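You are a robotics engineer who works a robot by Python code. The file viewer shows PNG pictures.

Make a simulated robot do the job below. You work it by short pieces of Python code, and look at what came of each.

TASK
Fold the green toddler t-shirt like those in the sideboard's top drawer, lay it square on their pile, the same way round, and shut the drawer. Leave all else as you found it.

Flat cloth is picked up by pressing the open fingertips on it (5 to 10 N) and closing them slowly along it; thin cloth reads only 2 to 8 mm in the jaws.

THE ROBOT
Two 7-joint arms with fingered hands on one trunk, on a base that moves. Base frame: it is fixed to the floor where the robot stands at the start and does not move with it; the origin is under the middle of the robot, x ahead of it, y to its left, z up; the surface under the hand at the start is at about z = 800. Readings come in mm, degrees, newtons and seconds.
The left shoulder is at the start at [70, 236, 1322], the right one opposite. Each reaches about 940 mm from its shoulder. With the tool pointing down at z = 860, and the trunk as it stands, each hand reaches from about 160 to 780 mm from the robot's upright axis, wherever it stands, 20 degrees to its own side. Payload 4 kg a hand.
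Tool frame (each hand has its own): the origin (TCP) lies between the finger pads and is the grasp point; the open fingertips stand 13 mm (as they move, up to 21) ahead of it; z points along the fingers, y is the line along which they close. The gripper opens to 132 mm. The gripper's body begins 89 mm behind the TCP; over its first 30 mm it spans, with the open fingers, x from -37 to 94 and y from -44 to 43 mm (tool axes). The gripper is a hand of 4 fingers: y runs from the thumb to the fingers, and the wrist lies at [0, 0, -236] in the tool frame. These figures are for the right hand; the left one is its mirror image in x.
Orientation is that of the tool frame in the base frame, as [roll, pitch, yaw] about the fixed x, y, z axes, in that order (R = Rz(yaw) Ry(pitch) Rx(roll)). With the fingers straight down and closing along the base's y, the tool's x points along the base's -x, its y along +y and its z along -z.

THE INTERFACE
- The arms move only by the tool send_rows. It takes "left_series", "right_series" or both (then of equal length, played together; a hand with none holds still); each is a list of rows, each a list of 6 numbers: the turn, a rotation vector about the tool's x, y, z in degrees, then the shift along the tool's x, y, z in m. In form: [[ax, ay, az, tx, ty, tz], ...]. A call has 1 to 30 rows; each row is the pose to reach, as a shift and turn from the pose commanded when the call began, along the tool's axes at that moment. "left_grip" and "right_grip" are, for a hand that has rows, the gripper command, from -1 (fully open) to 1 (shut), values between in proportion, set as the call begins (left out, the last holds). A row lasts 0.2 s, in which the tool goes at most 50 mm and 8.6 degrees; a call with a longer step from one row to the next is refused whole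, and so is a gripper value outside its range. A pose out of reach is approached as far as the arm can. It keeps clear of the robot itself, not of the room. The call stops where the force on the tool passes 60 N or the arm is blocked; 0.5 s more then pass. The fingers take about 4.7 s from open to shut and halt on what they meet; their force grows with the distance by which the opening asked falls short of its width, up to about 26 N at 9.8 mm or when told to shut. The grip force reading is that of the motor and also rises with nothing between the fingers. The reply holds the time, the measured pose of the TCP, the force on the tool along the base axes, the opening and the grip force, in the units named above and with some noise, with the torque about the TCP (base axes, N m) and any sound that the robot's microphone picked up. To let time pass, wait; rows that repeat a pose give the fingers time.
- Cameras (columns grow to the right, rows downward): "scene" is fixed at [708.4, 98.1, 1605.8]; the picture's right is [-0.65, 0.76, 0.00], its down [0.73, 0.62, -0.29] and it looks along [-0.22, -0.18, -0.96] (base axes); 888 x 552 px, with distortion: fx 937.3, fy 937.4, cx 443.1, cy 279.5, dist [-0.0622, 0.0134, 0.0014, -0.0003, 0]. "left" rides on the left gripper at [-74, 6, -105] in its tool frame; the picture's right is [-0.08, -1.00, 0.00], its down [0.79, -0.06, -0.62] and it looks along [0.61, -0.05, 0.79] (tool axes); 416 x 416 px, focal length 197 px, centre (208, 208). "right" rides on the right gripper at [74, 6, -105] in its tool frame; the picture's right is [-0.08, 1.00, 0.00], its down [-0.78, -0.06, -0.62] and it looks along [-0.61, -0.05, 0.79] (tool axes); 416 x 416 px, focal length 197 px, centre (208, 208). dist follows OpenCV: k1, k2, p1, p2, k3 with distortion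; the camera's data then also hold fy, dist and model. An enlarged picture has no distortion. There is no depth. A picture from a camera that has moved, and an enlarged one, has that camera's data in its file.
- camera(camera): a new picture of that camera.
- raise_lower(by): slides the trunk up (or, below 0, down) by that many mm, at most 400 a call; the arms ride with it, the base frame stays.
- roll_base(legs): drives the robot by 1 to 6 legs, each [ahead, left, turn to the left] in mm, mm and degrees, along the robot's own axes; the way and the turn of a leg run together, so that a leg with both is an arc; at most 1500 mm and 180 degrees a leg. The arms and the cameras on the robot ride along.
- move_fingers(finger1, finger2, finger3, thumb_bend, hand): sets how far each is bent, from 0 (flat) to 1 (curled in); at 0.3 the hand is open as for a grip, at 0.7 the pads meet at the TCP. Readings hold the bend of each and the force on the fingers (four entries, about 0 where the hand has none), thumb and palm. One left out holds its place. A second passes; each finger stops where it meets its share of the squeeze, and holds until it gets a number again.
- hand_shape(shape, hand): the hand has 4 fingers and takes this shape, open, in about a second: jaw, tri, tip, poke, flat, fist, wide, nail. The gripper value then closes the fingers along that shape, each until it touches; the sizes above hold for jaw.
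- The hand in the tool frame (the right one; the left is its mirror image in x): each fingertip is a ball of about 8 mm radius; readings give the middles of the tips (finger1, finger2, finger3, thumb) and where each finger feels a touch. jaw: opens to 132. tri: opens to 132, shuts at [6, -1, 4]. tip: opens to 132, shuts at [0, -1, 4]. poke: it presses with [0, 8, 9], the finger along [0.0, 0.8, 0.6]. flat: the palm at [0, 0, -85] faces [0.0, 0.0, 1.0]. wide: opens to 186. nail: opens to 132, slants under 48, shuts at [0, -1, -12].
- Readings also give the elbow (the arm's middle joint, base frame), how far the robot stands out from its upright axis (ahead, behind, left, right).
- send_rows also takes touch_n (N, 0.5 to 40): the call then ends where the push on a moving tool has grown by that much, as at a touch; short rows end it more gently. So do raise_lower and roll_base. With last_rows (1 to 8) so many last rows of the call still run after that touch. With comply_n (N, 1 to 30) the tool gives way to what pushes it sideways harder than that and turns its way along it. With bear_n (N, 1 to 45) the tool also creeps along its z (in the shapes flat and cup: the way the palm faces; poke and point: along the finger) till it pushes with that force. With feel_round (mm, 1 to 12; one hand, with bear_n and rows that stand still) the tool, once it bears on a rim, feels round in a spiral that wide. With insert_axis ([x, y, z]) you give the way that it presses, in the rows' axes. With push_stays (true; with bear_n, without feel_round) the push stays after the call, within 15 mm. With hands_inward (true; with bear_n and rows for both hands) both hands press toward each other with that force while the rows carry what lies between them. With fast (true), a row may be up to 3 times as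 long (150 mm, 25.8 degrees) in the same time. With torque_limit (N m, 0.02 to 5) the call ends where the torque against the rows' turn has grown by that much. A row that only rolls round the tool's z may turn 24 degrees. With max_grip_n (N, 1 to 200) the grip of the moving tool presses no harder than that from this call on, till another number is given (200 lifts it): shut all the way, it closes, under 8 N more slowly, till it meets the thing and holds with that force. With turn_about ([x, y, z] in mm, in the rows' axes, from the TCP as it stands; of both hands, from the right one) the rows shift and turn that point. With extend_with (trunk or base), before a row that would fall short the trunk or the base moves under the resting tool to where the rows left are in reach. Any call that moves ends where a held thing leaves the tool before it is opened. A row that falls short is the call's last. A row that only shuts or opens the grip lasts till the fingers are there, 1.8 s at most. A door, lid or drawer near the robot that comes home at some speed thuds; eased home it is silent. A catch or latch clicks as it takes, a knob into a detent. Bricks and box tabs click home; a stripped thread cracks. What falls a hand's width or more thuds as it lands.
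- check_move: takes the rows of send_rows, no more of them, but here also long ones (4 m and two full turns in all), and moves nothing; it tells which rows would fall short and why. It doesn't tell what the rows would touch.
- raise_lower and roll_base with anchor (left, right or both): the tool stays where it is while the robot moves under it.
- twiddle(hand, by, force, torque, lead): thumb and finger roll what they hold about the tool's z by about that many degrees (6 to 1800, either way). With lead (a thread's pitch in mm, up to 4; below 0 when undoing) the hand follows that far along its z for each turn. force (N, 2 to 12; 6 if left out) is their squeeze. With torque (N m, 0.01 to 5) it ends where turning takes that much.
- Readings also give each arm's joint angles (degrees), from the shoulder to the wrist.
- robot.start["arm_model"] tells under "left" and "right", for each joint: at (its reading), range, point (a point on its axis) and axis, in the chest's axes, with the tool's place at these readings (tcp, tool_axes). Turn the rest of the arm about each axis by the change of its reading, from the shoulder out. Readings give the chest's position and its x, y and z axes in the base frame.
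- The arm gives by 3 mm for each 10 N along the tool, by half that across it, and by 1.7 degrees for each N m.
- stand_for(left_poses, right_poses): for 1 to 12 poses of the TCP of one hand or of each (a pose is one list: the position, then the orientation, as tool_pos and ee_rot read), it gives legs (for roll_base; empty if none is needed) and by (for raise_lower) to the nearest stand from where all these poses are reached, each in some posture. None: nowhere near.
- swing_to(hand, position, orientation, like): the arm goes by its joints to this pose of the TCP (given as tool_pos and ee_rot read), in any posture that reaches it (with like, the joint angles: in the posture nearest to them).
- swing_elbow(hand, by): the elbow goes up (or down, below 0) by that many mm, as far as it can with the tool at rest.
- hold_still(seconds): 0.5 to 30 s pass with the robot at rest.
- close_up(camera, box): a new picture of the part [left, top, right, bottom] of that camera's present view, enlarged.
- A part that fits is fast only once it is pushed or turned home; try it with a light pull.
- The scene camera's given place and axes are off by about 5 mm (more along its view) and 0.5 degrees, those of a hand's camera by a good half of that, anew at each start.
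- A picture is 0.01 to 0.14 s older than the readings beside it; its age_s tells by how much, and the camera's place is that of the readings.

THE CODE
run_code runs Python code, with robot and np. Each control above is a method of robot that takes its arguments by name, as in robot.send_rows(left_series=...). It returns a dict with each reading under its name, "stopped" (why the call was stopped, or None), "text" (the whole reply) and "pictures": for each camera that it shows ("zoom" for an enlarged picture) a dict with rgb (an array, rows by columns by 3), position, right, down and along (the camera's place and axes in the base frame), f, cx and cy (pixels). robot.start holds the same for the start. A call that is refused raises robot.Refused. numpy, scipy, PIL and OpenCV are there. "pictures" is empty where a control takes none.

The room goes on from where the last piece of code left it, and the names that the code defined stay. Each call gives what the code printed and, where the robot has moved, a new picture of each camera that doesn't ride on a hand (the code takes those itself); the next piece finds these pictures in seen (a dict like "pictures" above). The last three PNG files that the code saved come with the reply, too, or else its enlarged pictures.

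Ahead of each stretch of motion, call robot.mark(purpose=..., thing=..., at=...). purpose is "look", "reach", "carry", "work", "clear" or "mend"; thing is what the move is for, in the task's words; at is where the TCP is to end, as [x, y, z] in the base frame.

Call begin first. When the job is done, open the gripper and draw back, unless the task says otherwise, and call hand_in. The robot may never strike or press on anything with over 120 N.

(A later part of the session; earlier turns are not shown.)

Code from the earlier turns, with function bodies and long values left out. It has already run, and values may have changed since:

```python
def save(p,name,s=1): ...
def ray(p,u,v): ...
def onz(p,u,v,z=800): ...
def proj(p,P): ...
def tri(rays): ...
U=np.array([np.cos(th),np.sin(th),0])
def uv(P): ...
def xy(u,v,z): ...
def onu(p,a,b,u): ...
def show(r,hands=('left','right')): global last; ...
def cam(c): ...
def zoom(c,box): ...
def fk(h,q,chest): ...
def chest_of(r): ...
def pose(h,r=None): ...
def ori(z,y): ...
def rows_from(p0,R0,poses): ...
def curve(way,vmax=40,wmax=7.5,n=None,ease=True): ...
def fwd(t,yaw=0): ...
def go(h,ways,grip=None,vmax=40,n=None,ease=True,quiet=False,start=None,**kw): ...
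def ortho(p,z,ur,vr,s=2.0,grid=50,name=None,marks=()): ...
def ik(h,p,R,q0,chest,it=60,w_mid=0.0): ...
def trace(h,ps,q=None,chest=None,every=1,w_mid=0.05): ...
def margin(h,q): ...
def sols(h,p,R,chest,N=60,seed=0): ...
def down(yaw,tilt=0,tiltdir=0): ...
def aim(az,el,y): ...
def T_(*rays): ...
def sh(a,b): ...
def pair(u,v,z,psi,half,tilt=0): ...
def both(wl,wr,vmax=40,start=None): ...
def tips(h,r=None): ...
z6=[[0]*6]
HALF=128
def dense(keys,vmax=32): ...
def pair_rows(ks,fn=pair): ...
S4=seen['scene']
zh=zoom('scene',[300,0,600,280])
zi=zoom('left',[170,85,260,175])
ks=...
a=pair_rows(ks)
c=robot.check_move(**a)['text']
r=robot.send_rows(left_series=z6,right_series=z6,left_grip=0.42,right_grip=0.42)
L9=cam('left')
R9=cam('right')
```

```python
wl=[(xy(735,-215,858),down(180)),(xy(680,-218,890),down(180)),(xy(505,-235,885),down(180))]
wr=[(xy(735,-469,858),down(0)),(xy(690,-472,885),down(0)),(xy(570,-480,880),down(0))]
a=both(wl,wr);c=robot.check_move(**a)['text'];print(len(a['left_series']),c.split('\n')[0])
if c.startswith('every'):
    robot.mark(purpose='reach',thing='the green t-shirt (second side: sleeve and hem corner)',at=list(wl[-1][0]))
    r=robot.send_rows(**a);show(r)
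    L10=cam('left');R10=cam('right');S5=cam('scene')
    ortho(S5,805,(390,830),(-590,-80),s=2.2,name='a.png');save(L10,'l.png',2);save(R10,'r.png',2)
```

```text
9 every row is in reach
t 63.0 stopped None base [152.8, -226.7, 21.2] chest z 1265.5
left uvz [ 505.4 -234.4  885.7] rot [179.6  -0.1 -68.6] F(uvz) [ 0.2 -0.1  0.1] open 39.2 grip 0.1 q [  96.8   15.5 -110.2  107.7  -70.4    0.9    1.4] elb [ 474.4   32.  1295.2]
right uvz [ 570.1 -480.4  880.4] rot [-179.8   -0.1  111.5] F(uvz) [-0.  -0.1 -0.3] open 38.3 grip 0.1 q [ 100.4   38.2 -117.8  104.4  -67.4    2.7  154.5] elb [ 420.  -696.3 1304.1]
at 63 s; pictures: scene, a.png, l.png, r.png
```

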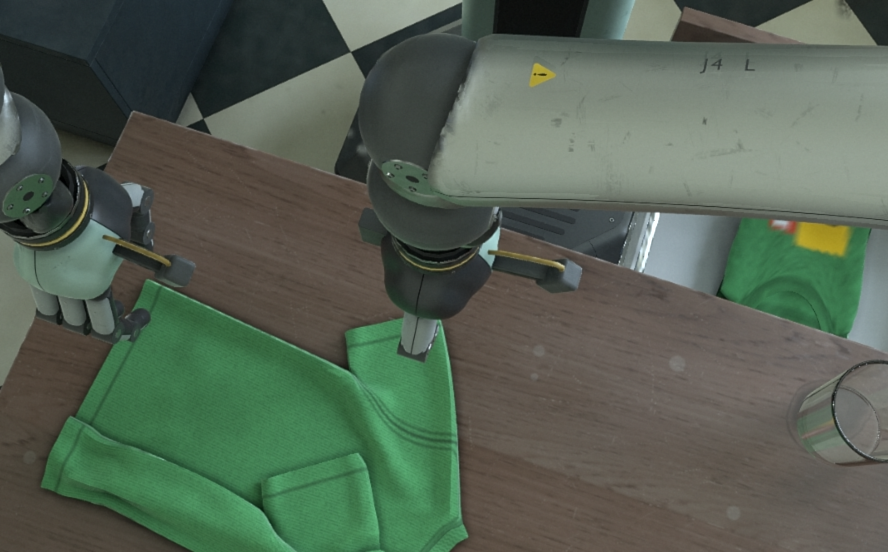

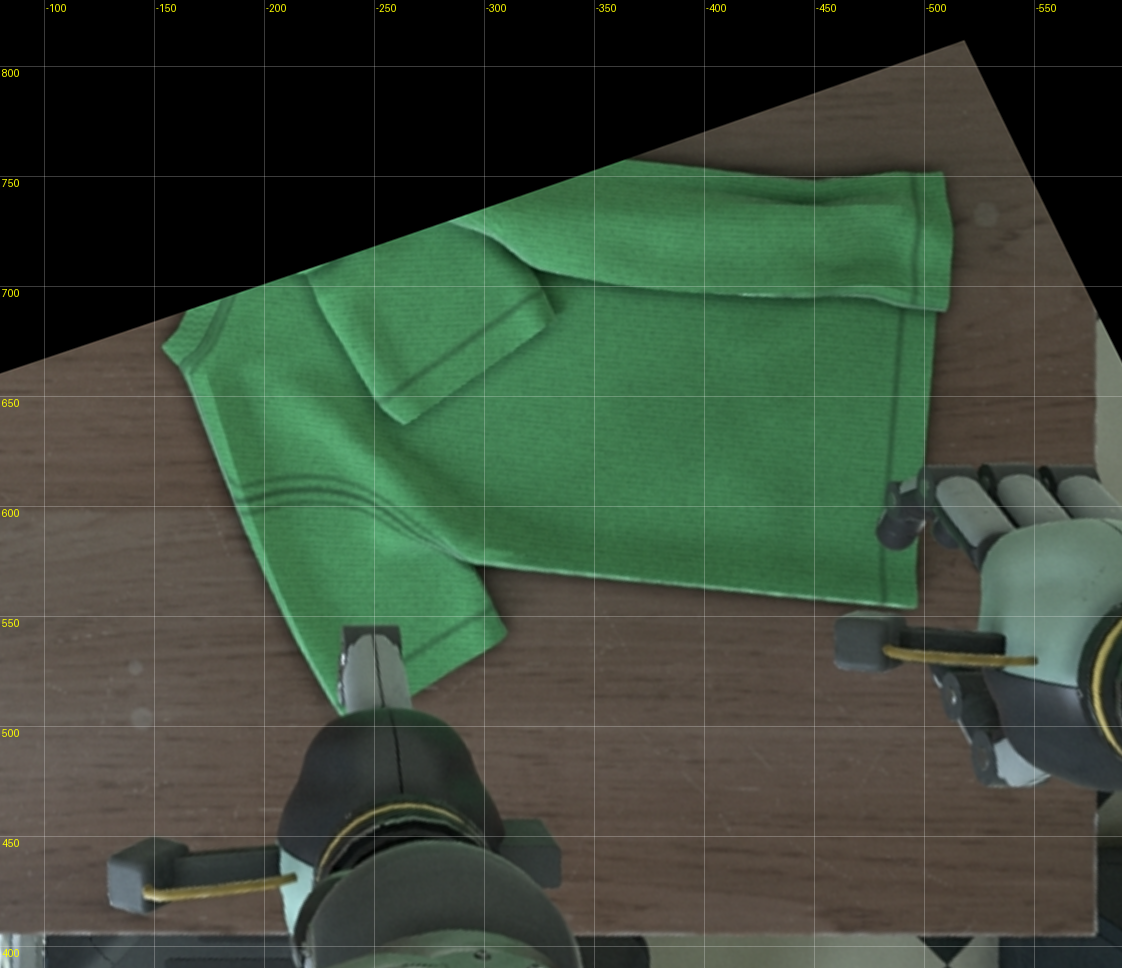

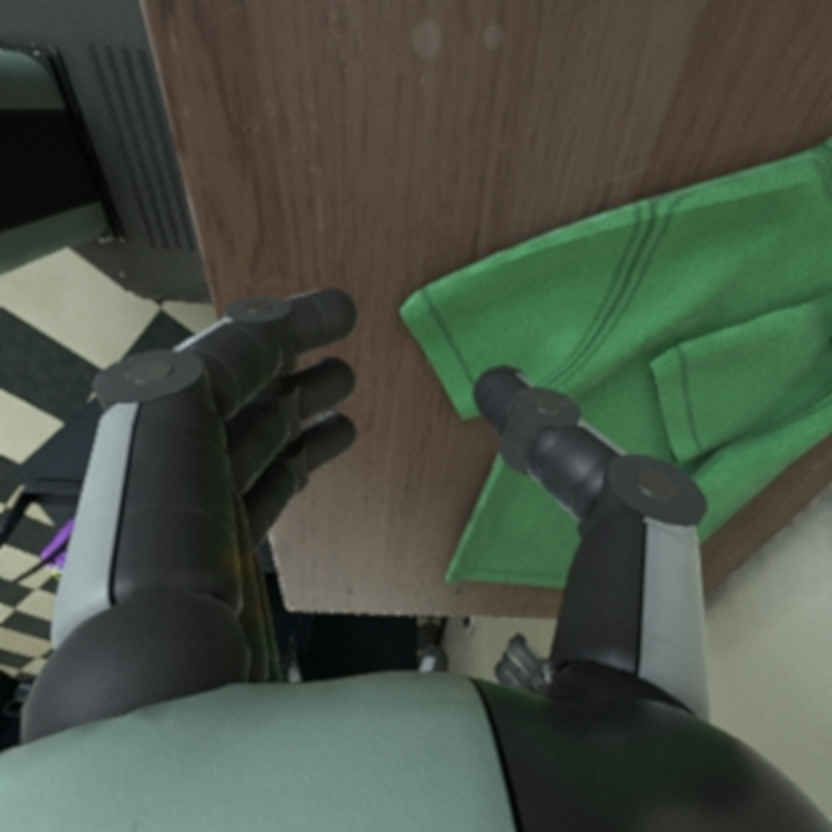

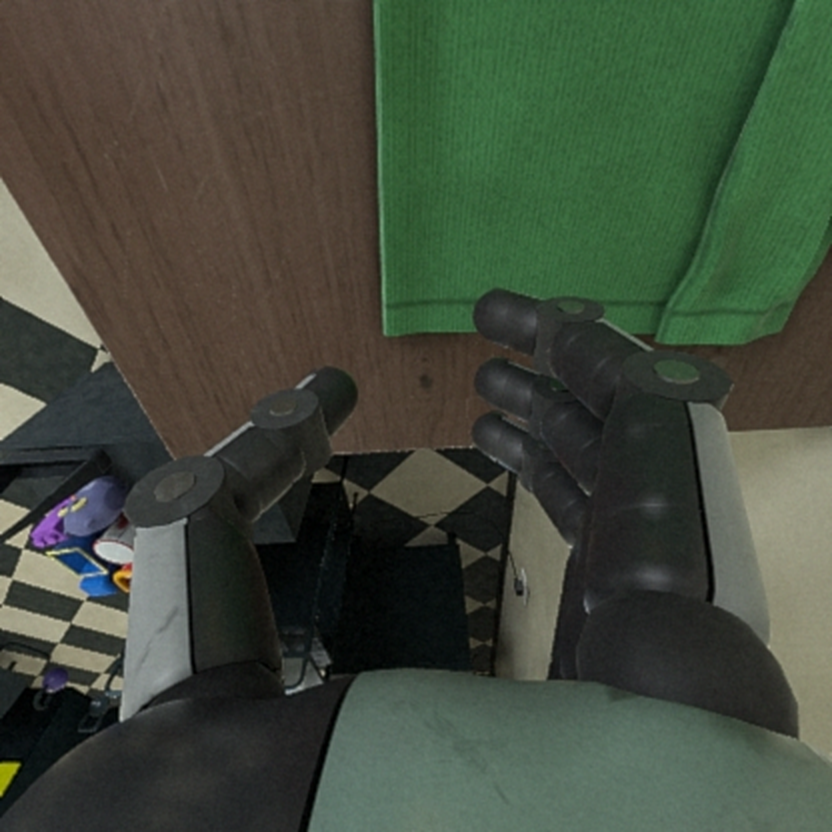

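```python
ortho(L9,808,(600,830),(-380,-110),s=3.5,name='a.png')
ortho(L10,806,(460,830),(-540,-110),s=2.4,name='b.png')
zj=zoom('scene',[240,400,500,552]);save(zj,'c.png',1.4)
```

```text
at 63 s; pictures: a.png, b.png, c.png
```

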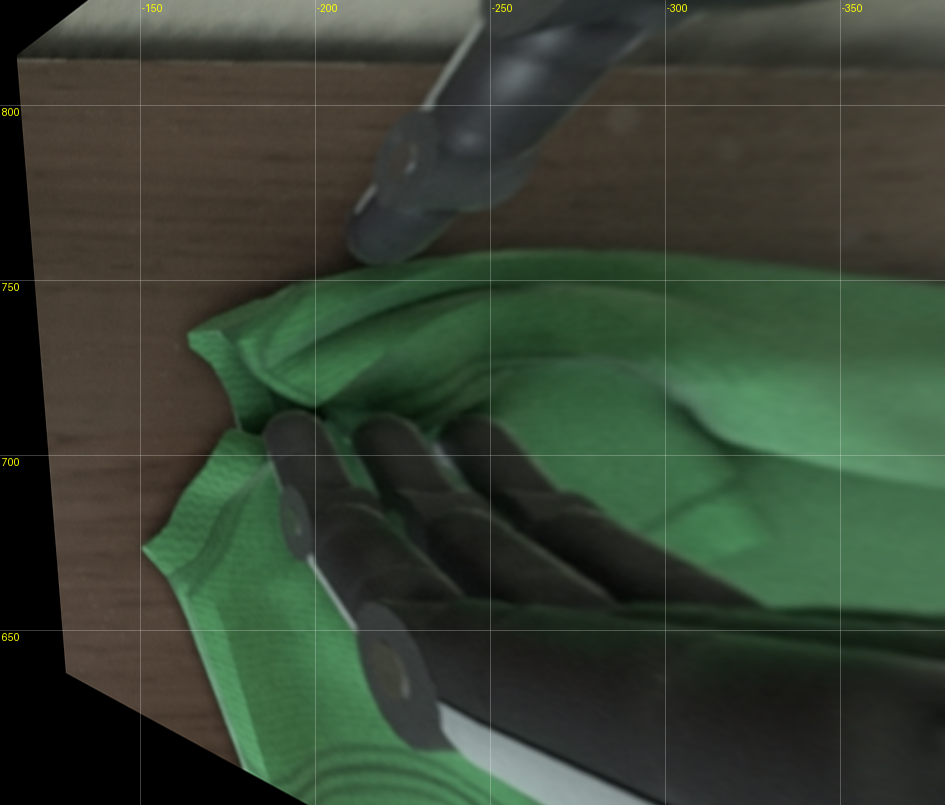

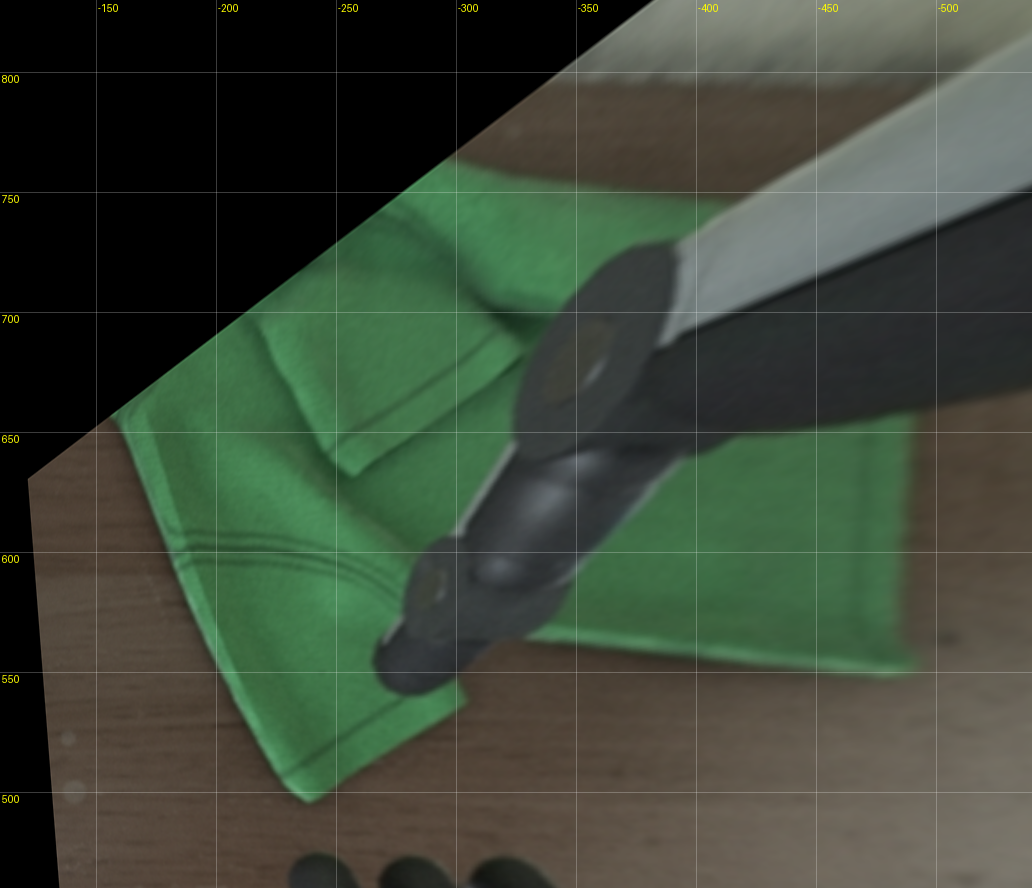

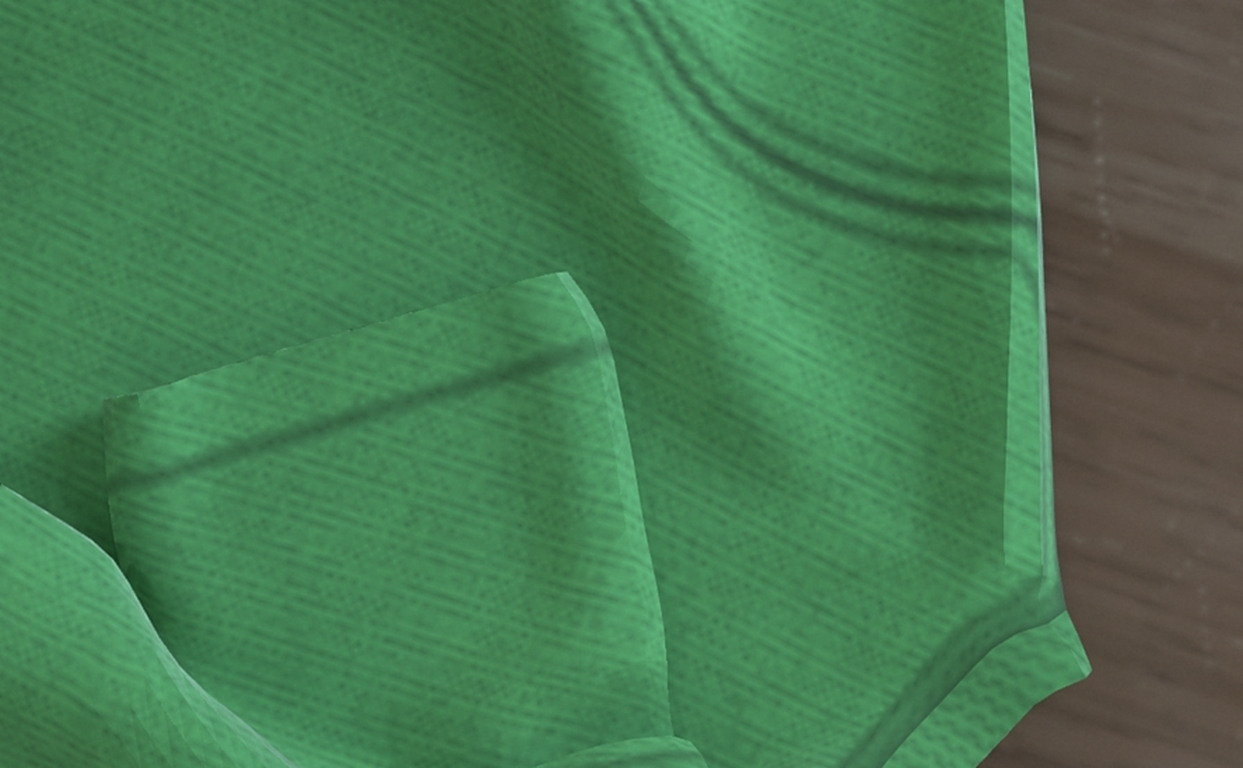

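```python
def pinch(targets,opening,F=7,zc=817,via=None):
    "targets: {hand:(u,v,R)}; come down, press, close"
    g=1-opening/66
    W={h:(via or {}).get(h,[])+[(xy(u,v,zc+7),R)] for h,(u,v,R) in targets.items()}
    if len(W)==2: a=both(W['left'],W['right'],vmax=30)
    else:
        h=list(W)[0];a={h+'_series':rows_from(*pose(h),curve([pose(h)]+W[h],vmax=30))}
    c=robot.check_move(**a)['text']
    if not c.startswith('every'): print(c);return
    r=robot.send_rows(**a,**{h+'_grip':g for h in W});show(r,list(W))
    a={}
    for h,(u,v,R) in targets.items():
        rr=rows_from(*pose(h),curve([pose(h),(xy(u,v,zc),R)],n=2));a[h+'_series']=rr+[rr[-1]]*4
    r=robot.send_rows(**a,bear_n=F);show(r,list(W))
    for h in W: print(h,tips(h).tolist())
    return r
def shut(hs,F=7,n=6):
    r=robot.send_rows(**{h+'_series':z6*n for h in hs},**{h+'_grip':1 for h in hs},bear_n=F);show(r,hs)
    for h in hs: print(r[h+'_fingertips'])
    return r
robot.mark(purpose='reach',thing='the green t-shirt (sleeve cuff and hem corner)',at=list(xy(534,-249,813)))
r=pinch({'left':(534,-249,down(180)),'right':(582,-467,down(-3))},29)
L11=cam('left');R11=cam('right')
ortho(L11,803,(460,640),(-350,-170),s=3.5,name='a.png',marks=[t[:2] for t in tips('left')])
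ortho(R11,803,(510,690),(-560,-380),s=3.5,name='b.png',marks=[t[:2] for t in tips('right')])
```

```text
t 64.5 stopped None base [152.8, -226.7, 21.2] chest z 1265.7
left uvz [ 534.  -248.8  823.8] rot [-179.9    0.1  -68.5] F(uvz) [ 0.2 -0.1  0. ] open 31.0 grip 0.1 q [  90.4   10.7 -114.1   95.5  -66.1   -2.2   -5.4] elb [ 479.6    4.4 1254.8]
right uvz [ 582.2 -466.6  823.8] rot [-179.9    0.2  108.4] F(uvz) [-0.  -0.3 -0.1] open 29.6 grip 0.1 q [  93.7   33.4 -119.4   97.1  -62.6   -0.4  155.7] elb [ 437.  -671.8 1270. ]
t 66.2 stopped None base [152.8, -226.7, 21.2] chest z 1265.7
left uvz [ 533.9 -249.1  812. ] rot [-179.9    0.1  -68.5] F(uvz) [-0.9  0.4  7.3] open 27.2 grip 1.5 q [  89.1   10.3 -114.8   94.   -65.2   -2.8   -6.4] elb [ 479.6    1.  1246.9]
right uvz [ 582.5 -467.   813.4] rot [179.3   0.1 107.9] F(uvz) [-0.7 -1.   7.1] open 29.8 grip 0.1 q [  92.3   33.4 -119.5   96.4  -61.5   -1.9  155.6] elb [ 437.1 -671.8 1262.9]
left [[514.0913026802292, -226.81799089435694, 808.4043743397648], [512.4316239596777, -249.62035880610952, 808.0616147131707], [514.5740244193286, -272.4140080125413, 806.5254909796708], [554.5288800834569, -248.74823513281845, 808.8364870558341]]
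right [[605.2452484310113, -445.6798523103316, 809.5221366943484], [603.9921966128169, -467.84501091049947, 809.3621199129566], [602.2751233854679, -491.1852618053732, 808.4993640400317], [557.9960777997438, -466.13218163144546, 810.3019443617162]]
at 66 s; pictures: scene, a.png, b.png
```

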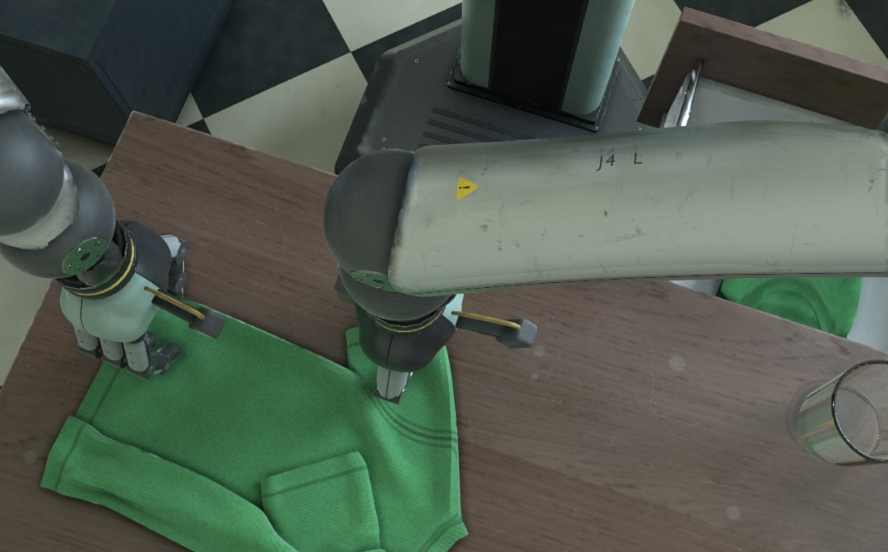

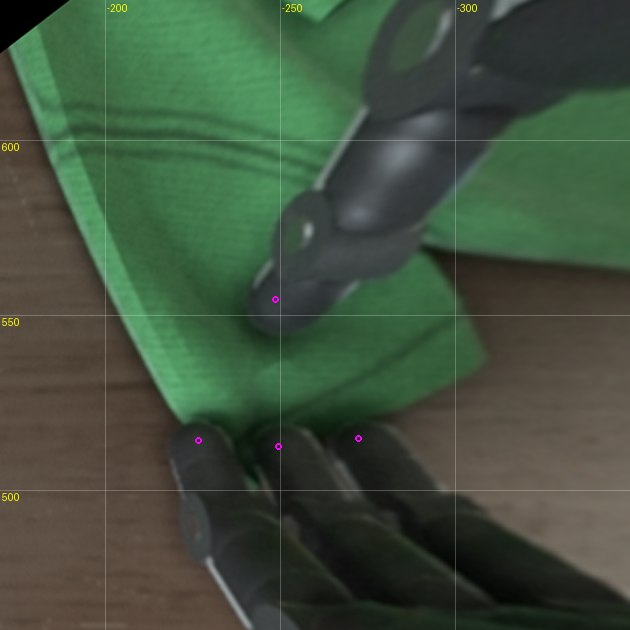

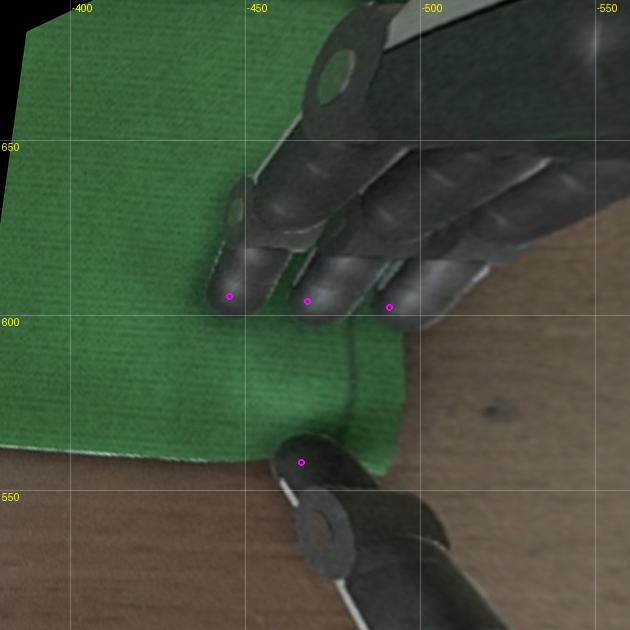

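```python
r=shut(['left','right'])
L12=cam('left');R12=cam('right');save(L12,'l.png',2);save(R12,'r.png',2)
```

```text
t 69.6 stopped None base [152.8, -226.7, 21.2] chest z 1265.7
left uvz [ 534.4 -249.4  812.5] rot [-179.9    0.1  -68.5] F(uvz) [0.7 0.4 7.8] open 3.4 grip 26.0 q [  89.1   10.2 -114.7   94.   -65.2   -2.8   -6.4] elb [ 479.6    1.  1246.9]
right uvz [ 581.7 -466.5  813.9] rot [179.5  -0.1 107.9] F(uvz) [-1.1  0.7  6.2] open 0.0 grip 25.8 q [  92.3   33.5 -119.3   96.5  -61.6   -1.7  155.5] elb [ 436.6 -672.7 1263. ]
[[-22.6, -3.9, -0.2], [0.1, 13.5, 5.3], [22.4, -2.3, -0.2], [0.1, -2.8, -0.4]]
[[23.2, -7.2, 0.6], [0.1, 12.0, 5.9], [-22.9, -9.6, -1.2], [0.3, -4.8, 3.3]]
at 70 s; pictures: scene, l.png, r.png
```

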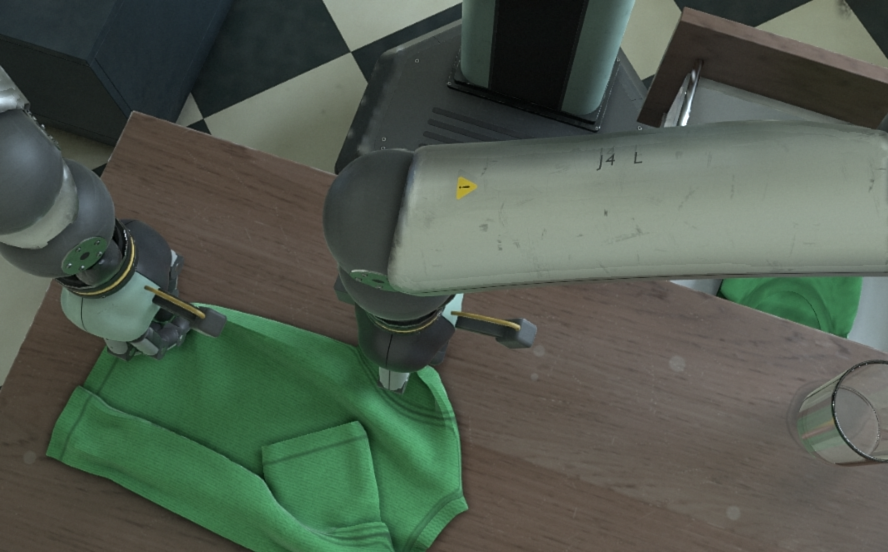

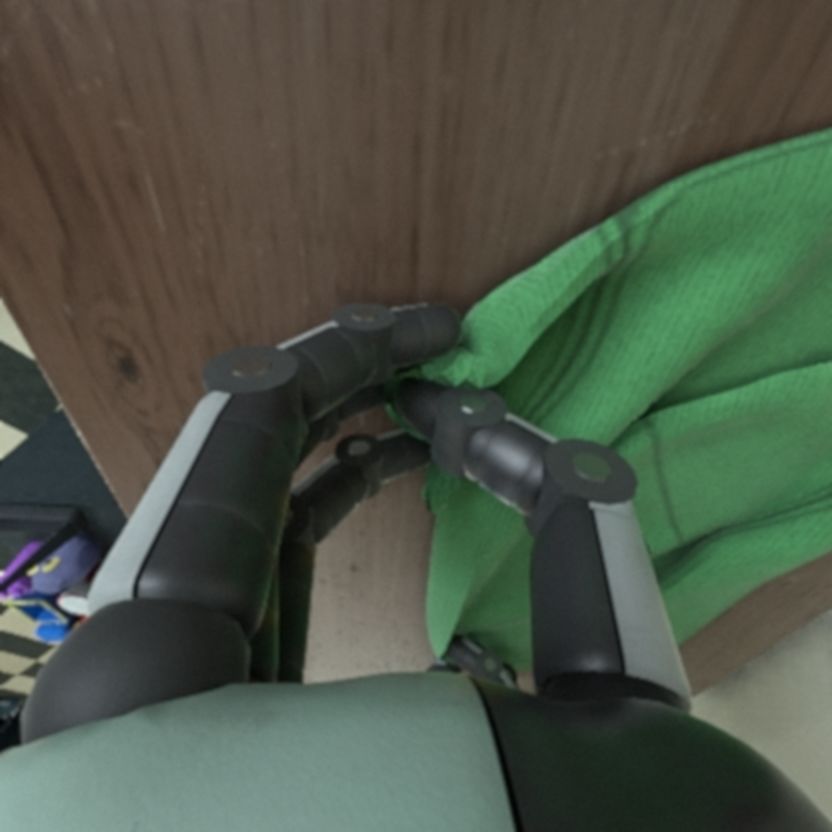

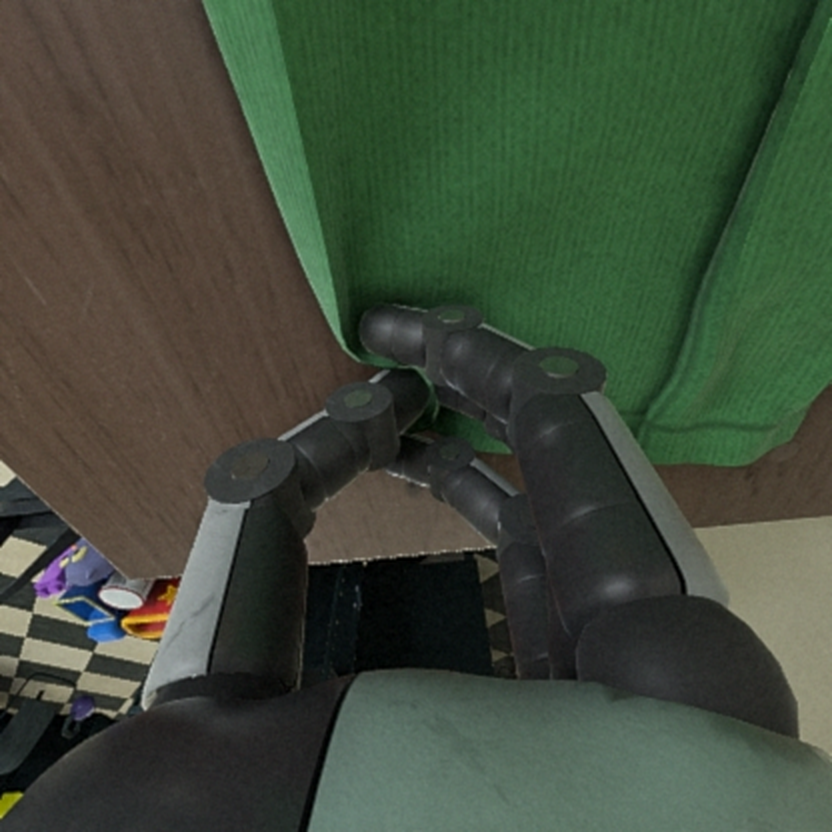

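```python
robot.mark(purpose='work',thing='the green t-shirt (draw it straight)',at=list(xy(478,-247,820)))
a=both([(xy(530,-249,819),down(180)),(xy(478,-247,820),down(180))],[(xy(580,-466.5,820),down(-3)),(xy(552,-467,821),down(0))],vmax=14)
r=robot.send_rows(**a);show(r)
S6=cam('scene');ortho(S6,805,(390,830),(-590,-80),s=2.2,name='a.png')
zj=zoom('scene',[240,380,520,552]);save(zj,'c.png',1.4)
```

```text
t 71.3 stopped None base [152.8, -226.7, 21.3] chest z 1265.7
left uvz [ 477.6 -246.4  816.9] rot [-179.9    0.   -69. ] F(uvz) [ 0.7 -1.7  0. ] open 0.0 grip 26.1 q [  88.6   12.2 -113.7  105.8  -67.1   -7.9    2. ] elb [ 478.5   12.3 1244.8]
right uvz [ 551.8 -467.6  818.5] rot [-179.7   -0.1  111.3] F(uvz) [-0.2  1.4 -0.1] open 0.0 grip 26.0 q [  92.9   36.1 -119.1  102.9  -62.8   -3.5  155.3] elb [ 428.4 -685.6 1266.1]
at 71 s; pictures: scene, a.png, c.png
```

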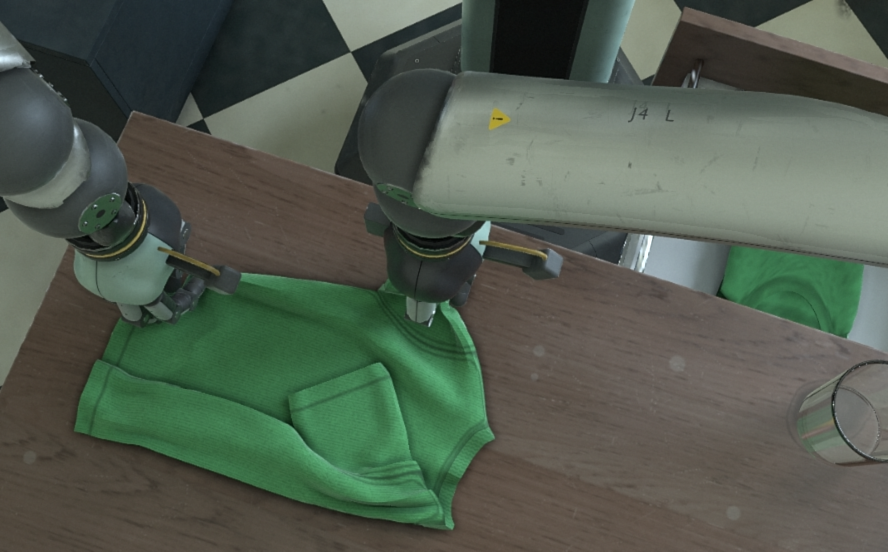

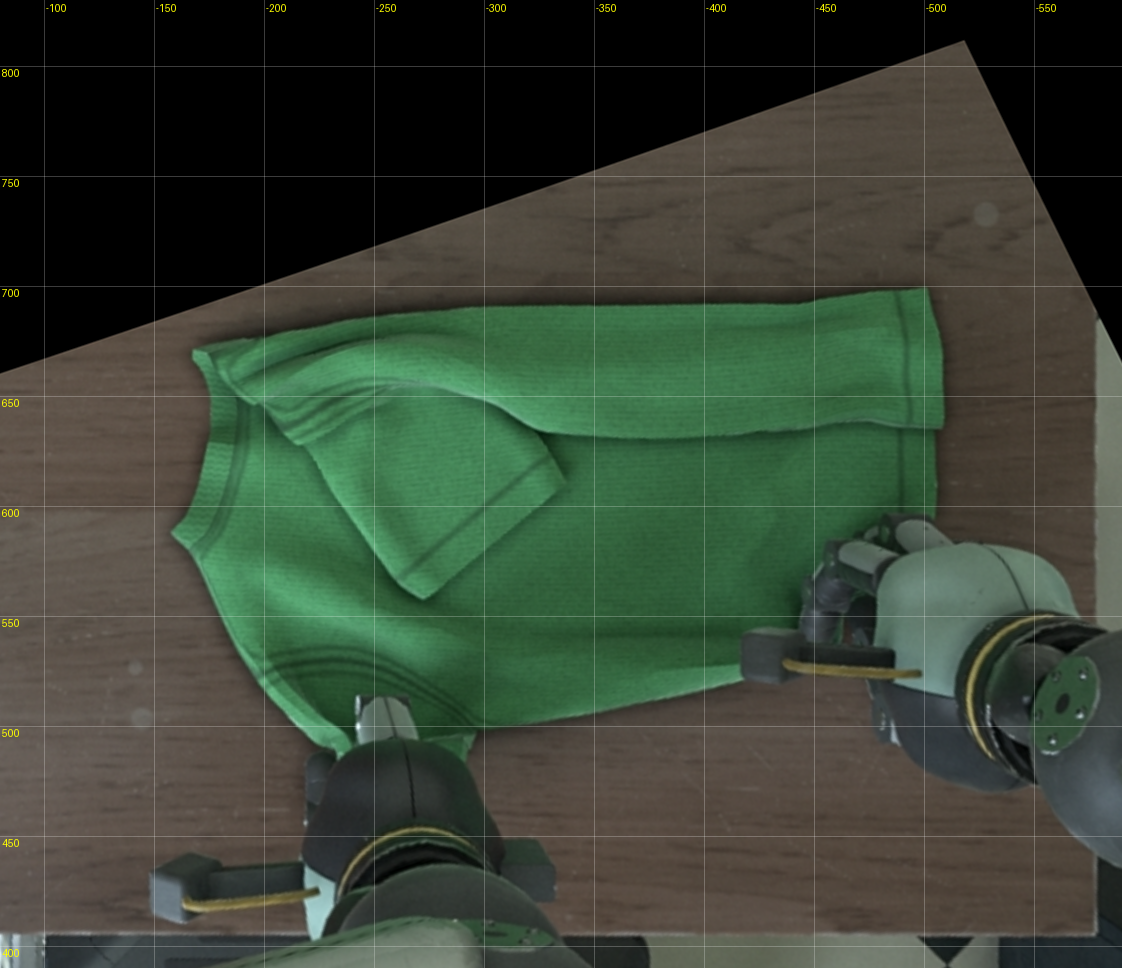

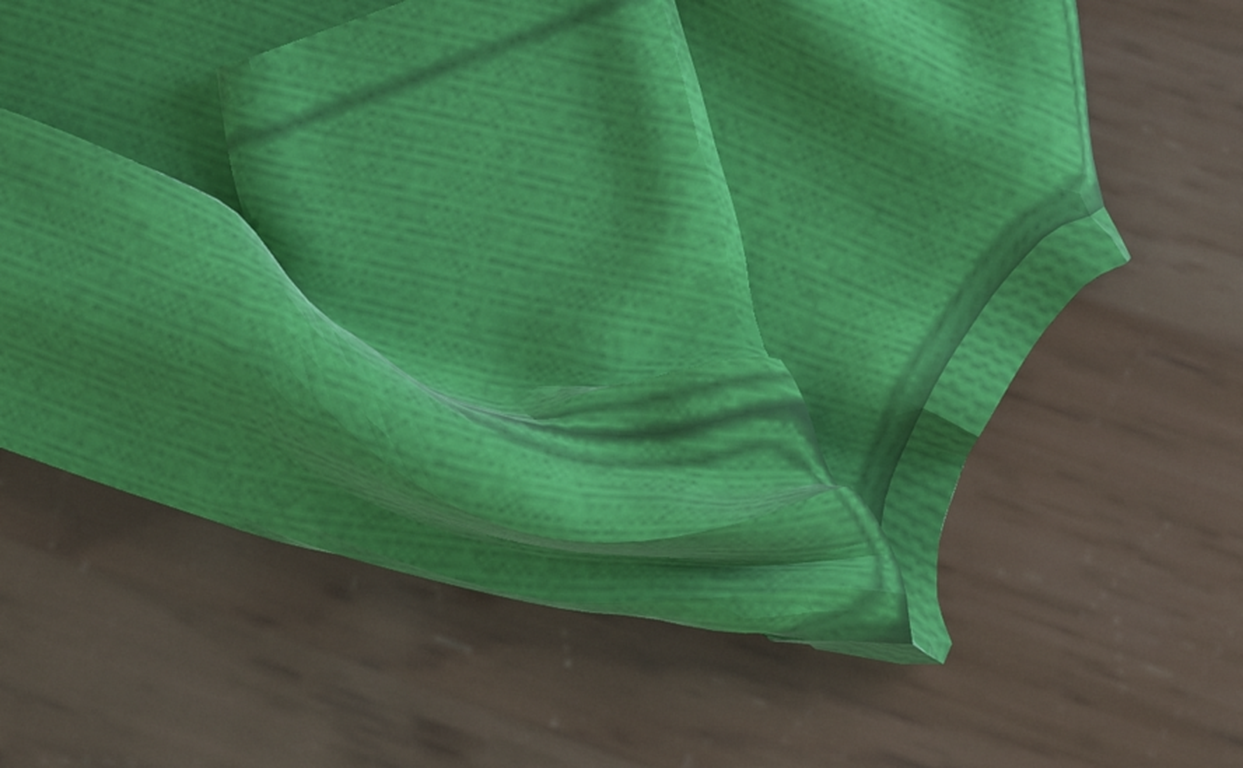

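```python
w=[(xy(552,-467,848),down(0)),(xy(610,-370,862),down(0)),(xy(622,-262,852),down(0)),(xy(622,-255,826),down(0))]
ps=curve([pose('right')]+w,vmax=35)
c=robot.check_move(right_series=rows_from(*pose('right'),ps+[(xy(675,-255,815),down(0))]))['text'];print(c)
if c.startswith('every'):
    robot.mark(purpose='mend',thing="the green t-shirt's first fold (too far in at the shoulder)",at=list(w[-1][0]))
    r=robot.send_rows(right_series=z6,right_grip=1-23/66);show(r,['right'])
    r=go('right',w,vmax=35)
    R13=cam('right');save(R13,'r.png',2)
    ortho(R13,808,(540,740),(-380,-160),s=3.5,name='b.png',marks=[t[:2] for t in tips('right')])
```

```text
every row is in reach
right fingertips at the last pose, as now bent (base frame): [[705.0, 28.0, 813.0], [734.0, 15.0, 807.0], [721.0, -16.0, 815.0], [721.0, 9.0, 813.0]]
t 72.5 stopped None base [152.8, -226.7, 21.2] chest z 1265.7
right uvz [ 552.  -467.8  818.3] rot [-179.6   -0.1  111.4] F(uvz) [ 0.1 -0.1  0. ] open 22.9 grip 0.1 q [  92.9   36.  -119.1  102.9  -62.8   -3.4  155.2] elb [ 428.4 -685.6 1266.1]
t 75.5 stopped None base [152.8, -226.7, 21.3] chest z 1265.2
right uvz [ 621.4 -254.7  825.4] rot [179.7   0.3 111.9] F(uvz) [ 0.1 -0.2 -0.1] open 22.8 grip 0.0 q [  89.7    0.5 -115.1   70.2  -66.2    7.4  160.9] elb [ 479.7 -478.  1250. ]
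at 76 s; pictures: scene, r.png, b.png
```

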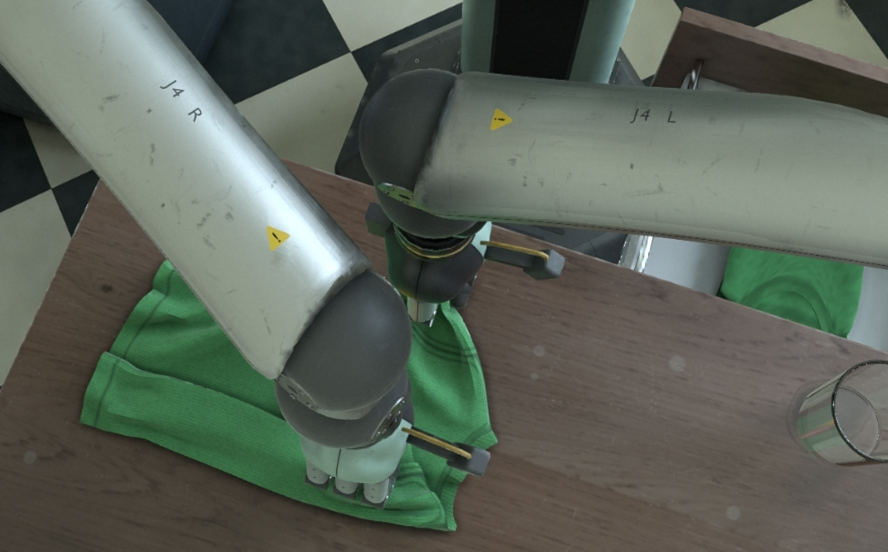

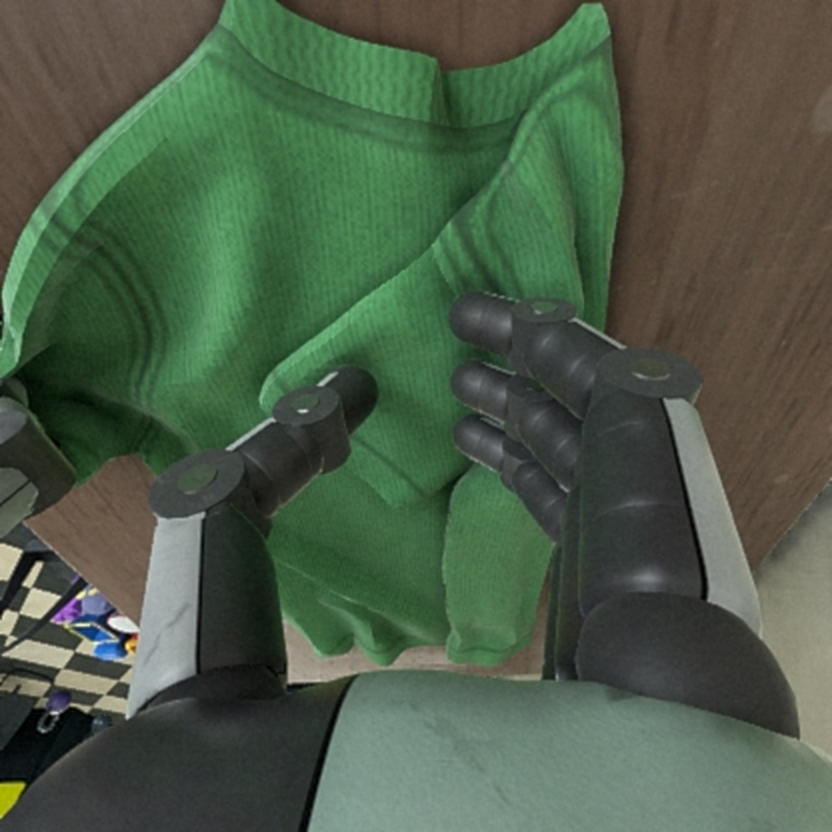

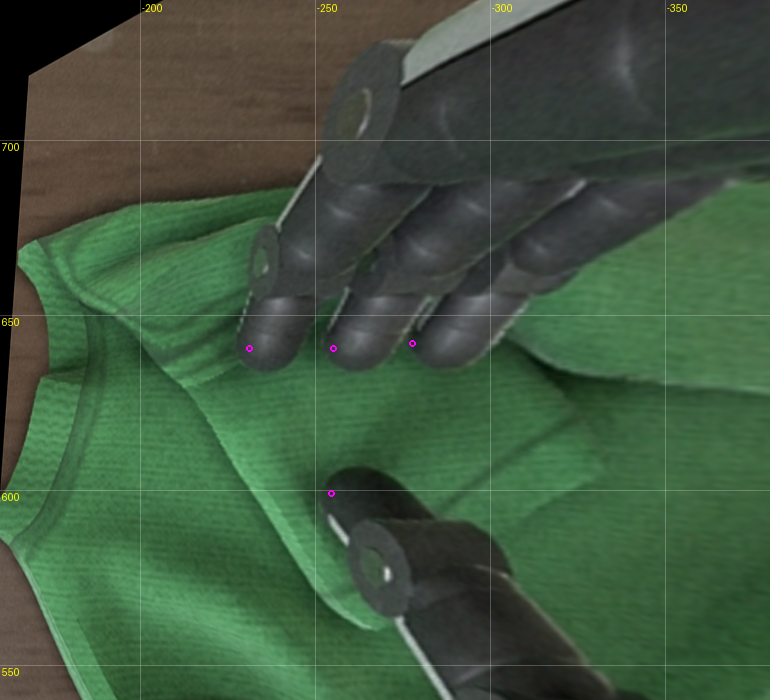

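```python
robot.mark(purpose='mend',thing="the green t-shirt's first fold (stroke it outward)",at=list(xy(660,-253,816)))
p0,R0=pose('right')
ps=[(xy(622,-253,820),down(0)),(xy(622,-253,817),down(0)),(xy(622,-253,817),down(0))]+[(xy(622+s,-253,817),down(0)) for s in (3,8,14,20,26,30)]
r=robot.send_rows(right_series=rows_from(p0,R0,ps),bear_n=2.5);show(r)
R13=cam('right');save(R13,'r.png',2)
ortho(R13,808,(540,760),(-380,-140),s=3.5,name='b.png',marks=[t[:2] for t in tips('right')])
```

```text
t 78.5 stopped None base [152.8, -226.7, 21.2] chest z 1265.3
left uvz [ 477.7 -245.5  817.4] rot [180.   0. -69.] F(uvz) [ 1.  -0.2  0.3] open 0.0 grip 26.1 q [  88.7   12.1 -113.7  105.8  -67.3   -7.8    2.1] elb [ 478.5   12.3 1244.8]
right uvz [ 651.4 -252.9  816.2] rot [-179.9   -0.2  111.4] F(uvz) [-2.  -0.5  2.9] open 23.2 grip 0.0 q [  87.8   -3.2 -116.7   58.8  -65.6   11.5  154.9] elb [ 476.3 -456.5 1238. ]
at 79 s; pictures: scene, r.png, b.png
```

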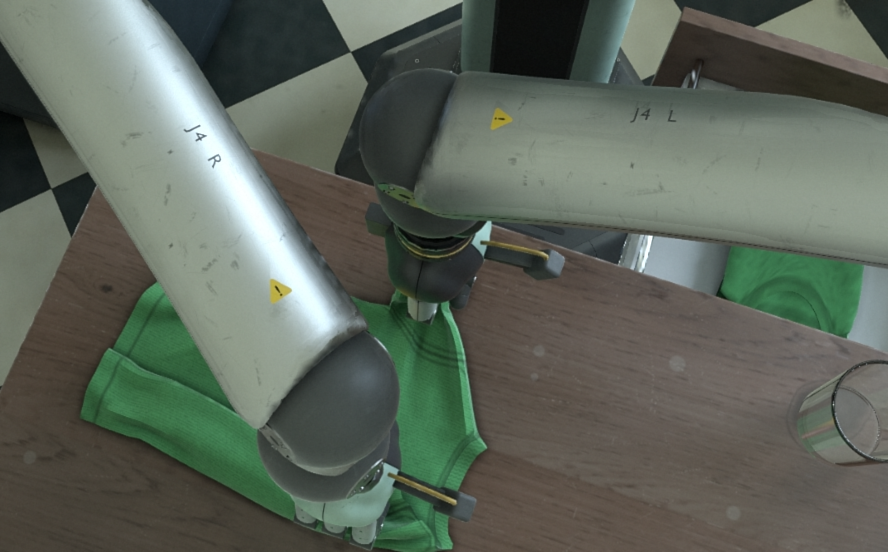

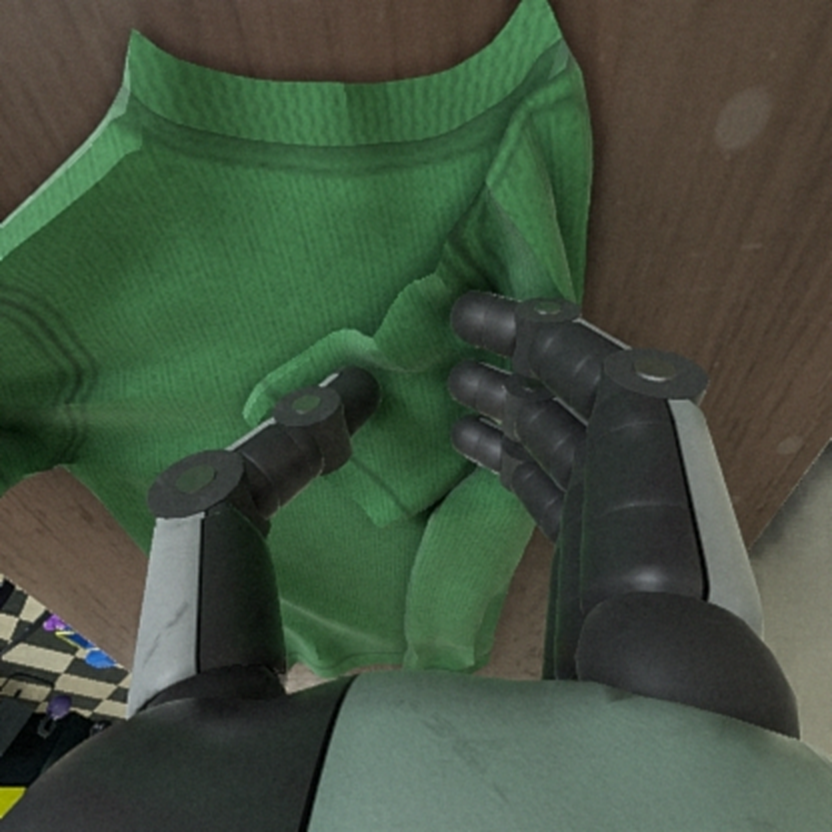

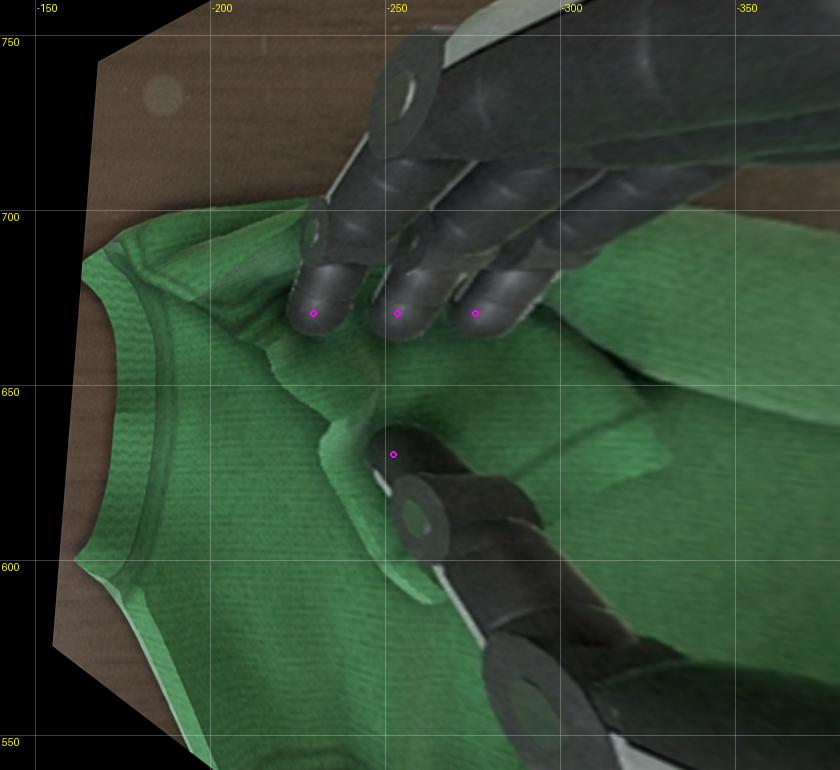

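```python
p0,R0=pose('right')
ps=[(p0+U*s,R0) for s in (3,8,14,20,24,27)]
r=robot.send_rows(right_series=rows_from(p0,R0,ps),bear_n=2.0);show(r)
R13=cam('right');save(R13,'r.png',2)
ortho(R13,808,(540,760),(-380,-140),s=3.5,name='b.png',marks=[t[:2] for t in tips('right')])
```

```text
t 80.4 stopped None base [152.8, -226.7, 21.2] chest z 1265.2
left uvz [ 477.7 -245.5  817.3] rot [180.   0. -69.] F(uvz) [ 1.5 -0.   0.2] open 0.0 grip 26.0 q [  88.7   12.1 -113.6  105.8  -67.3   -7.8    2.1] elb [ 478.5   12.3 1244.8]
right uvz [ 679.8 -252.8  816.2] rot [180.   -0.2 111.3] F(uvz) [-1.5 -0.8  2. ] open 23.5 grip 0.0 q [  86.8   -7.6 -119.1   47.4  -65.6   16.4  149.3] elb [ 471.4 -430.5 1231.3]
at 81 s; pictures: scene, r.png, b.png
```

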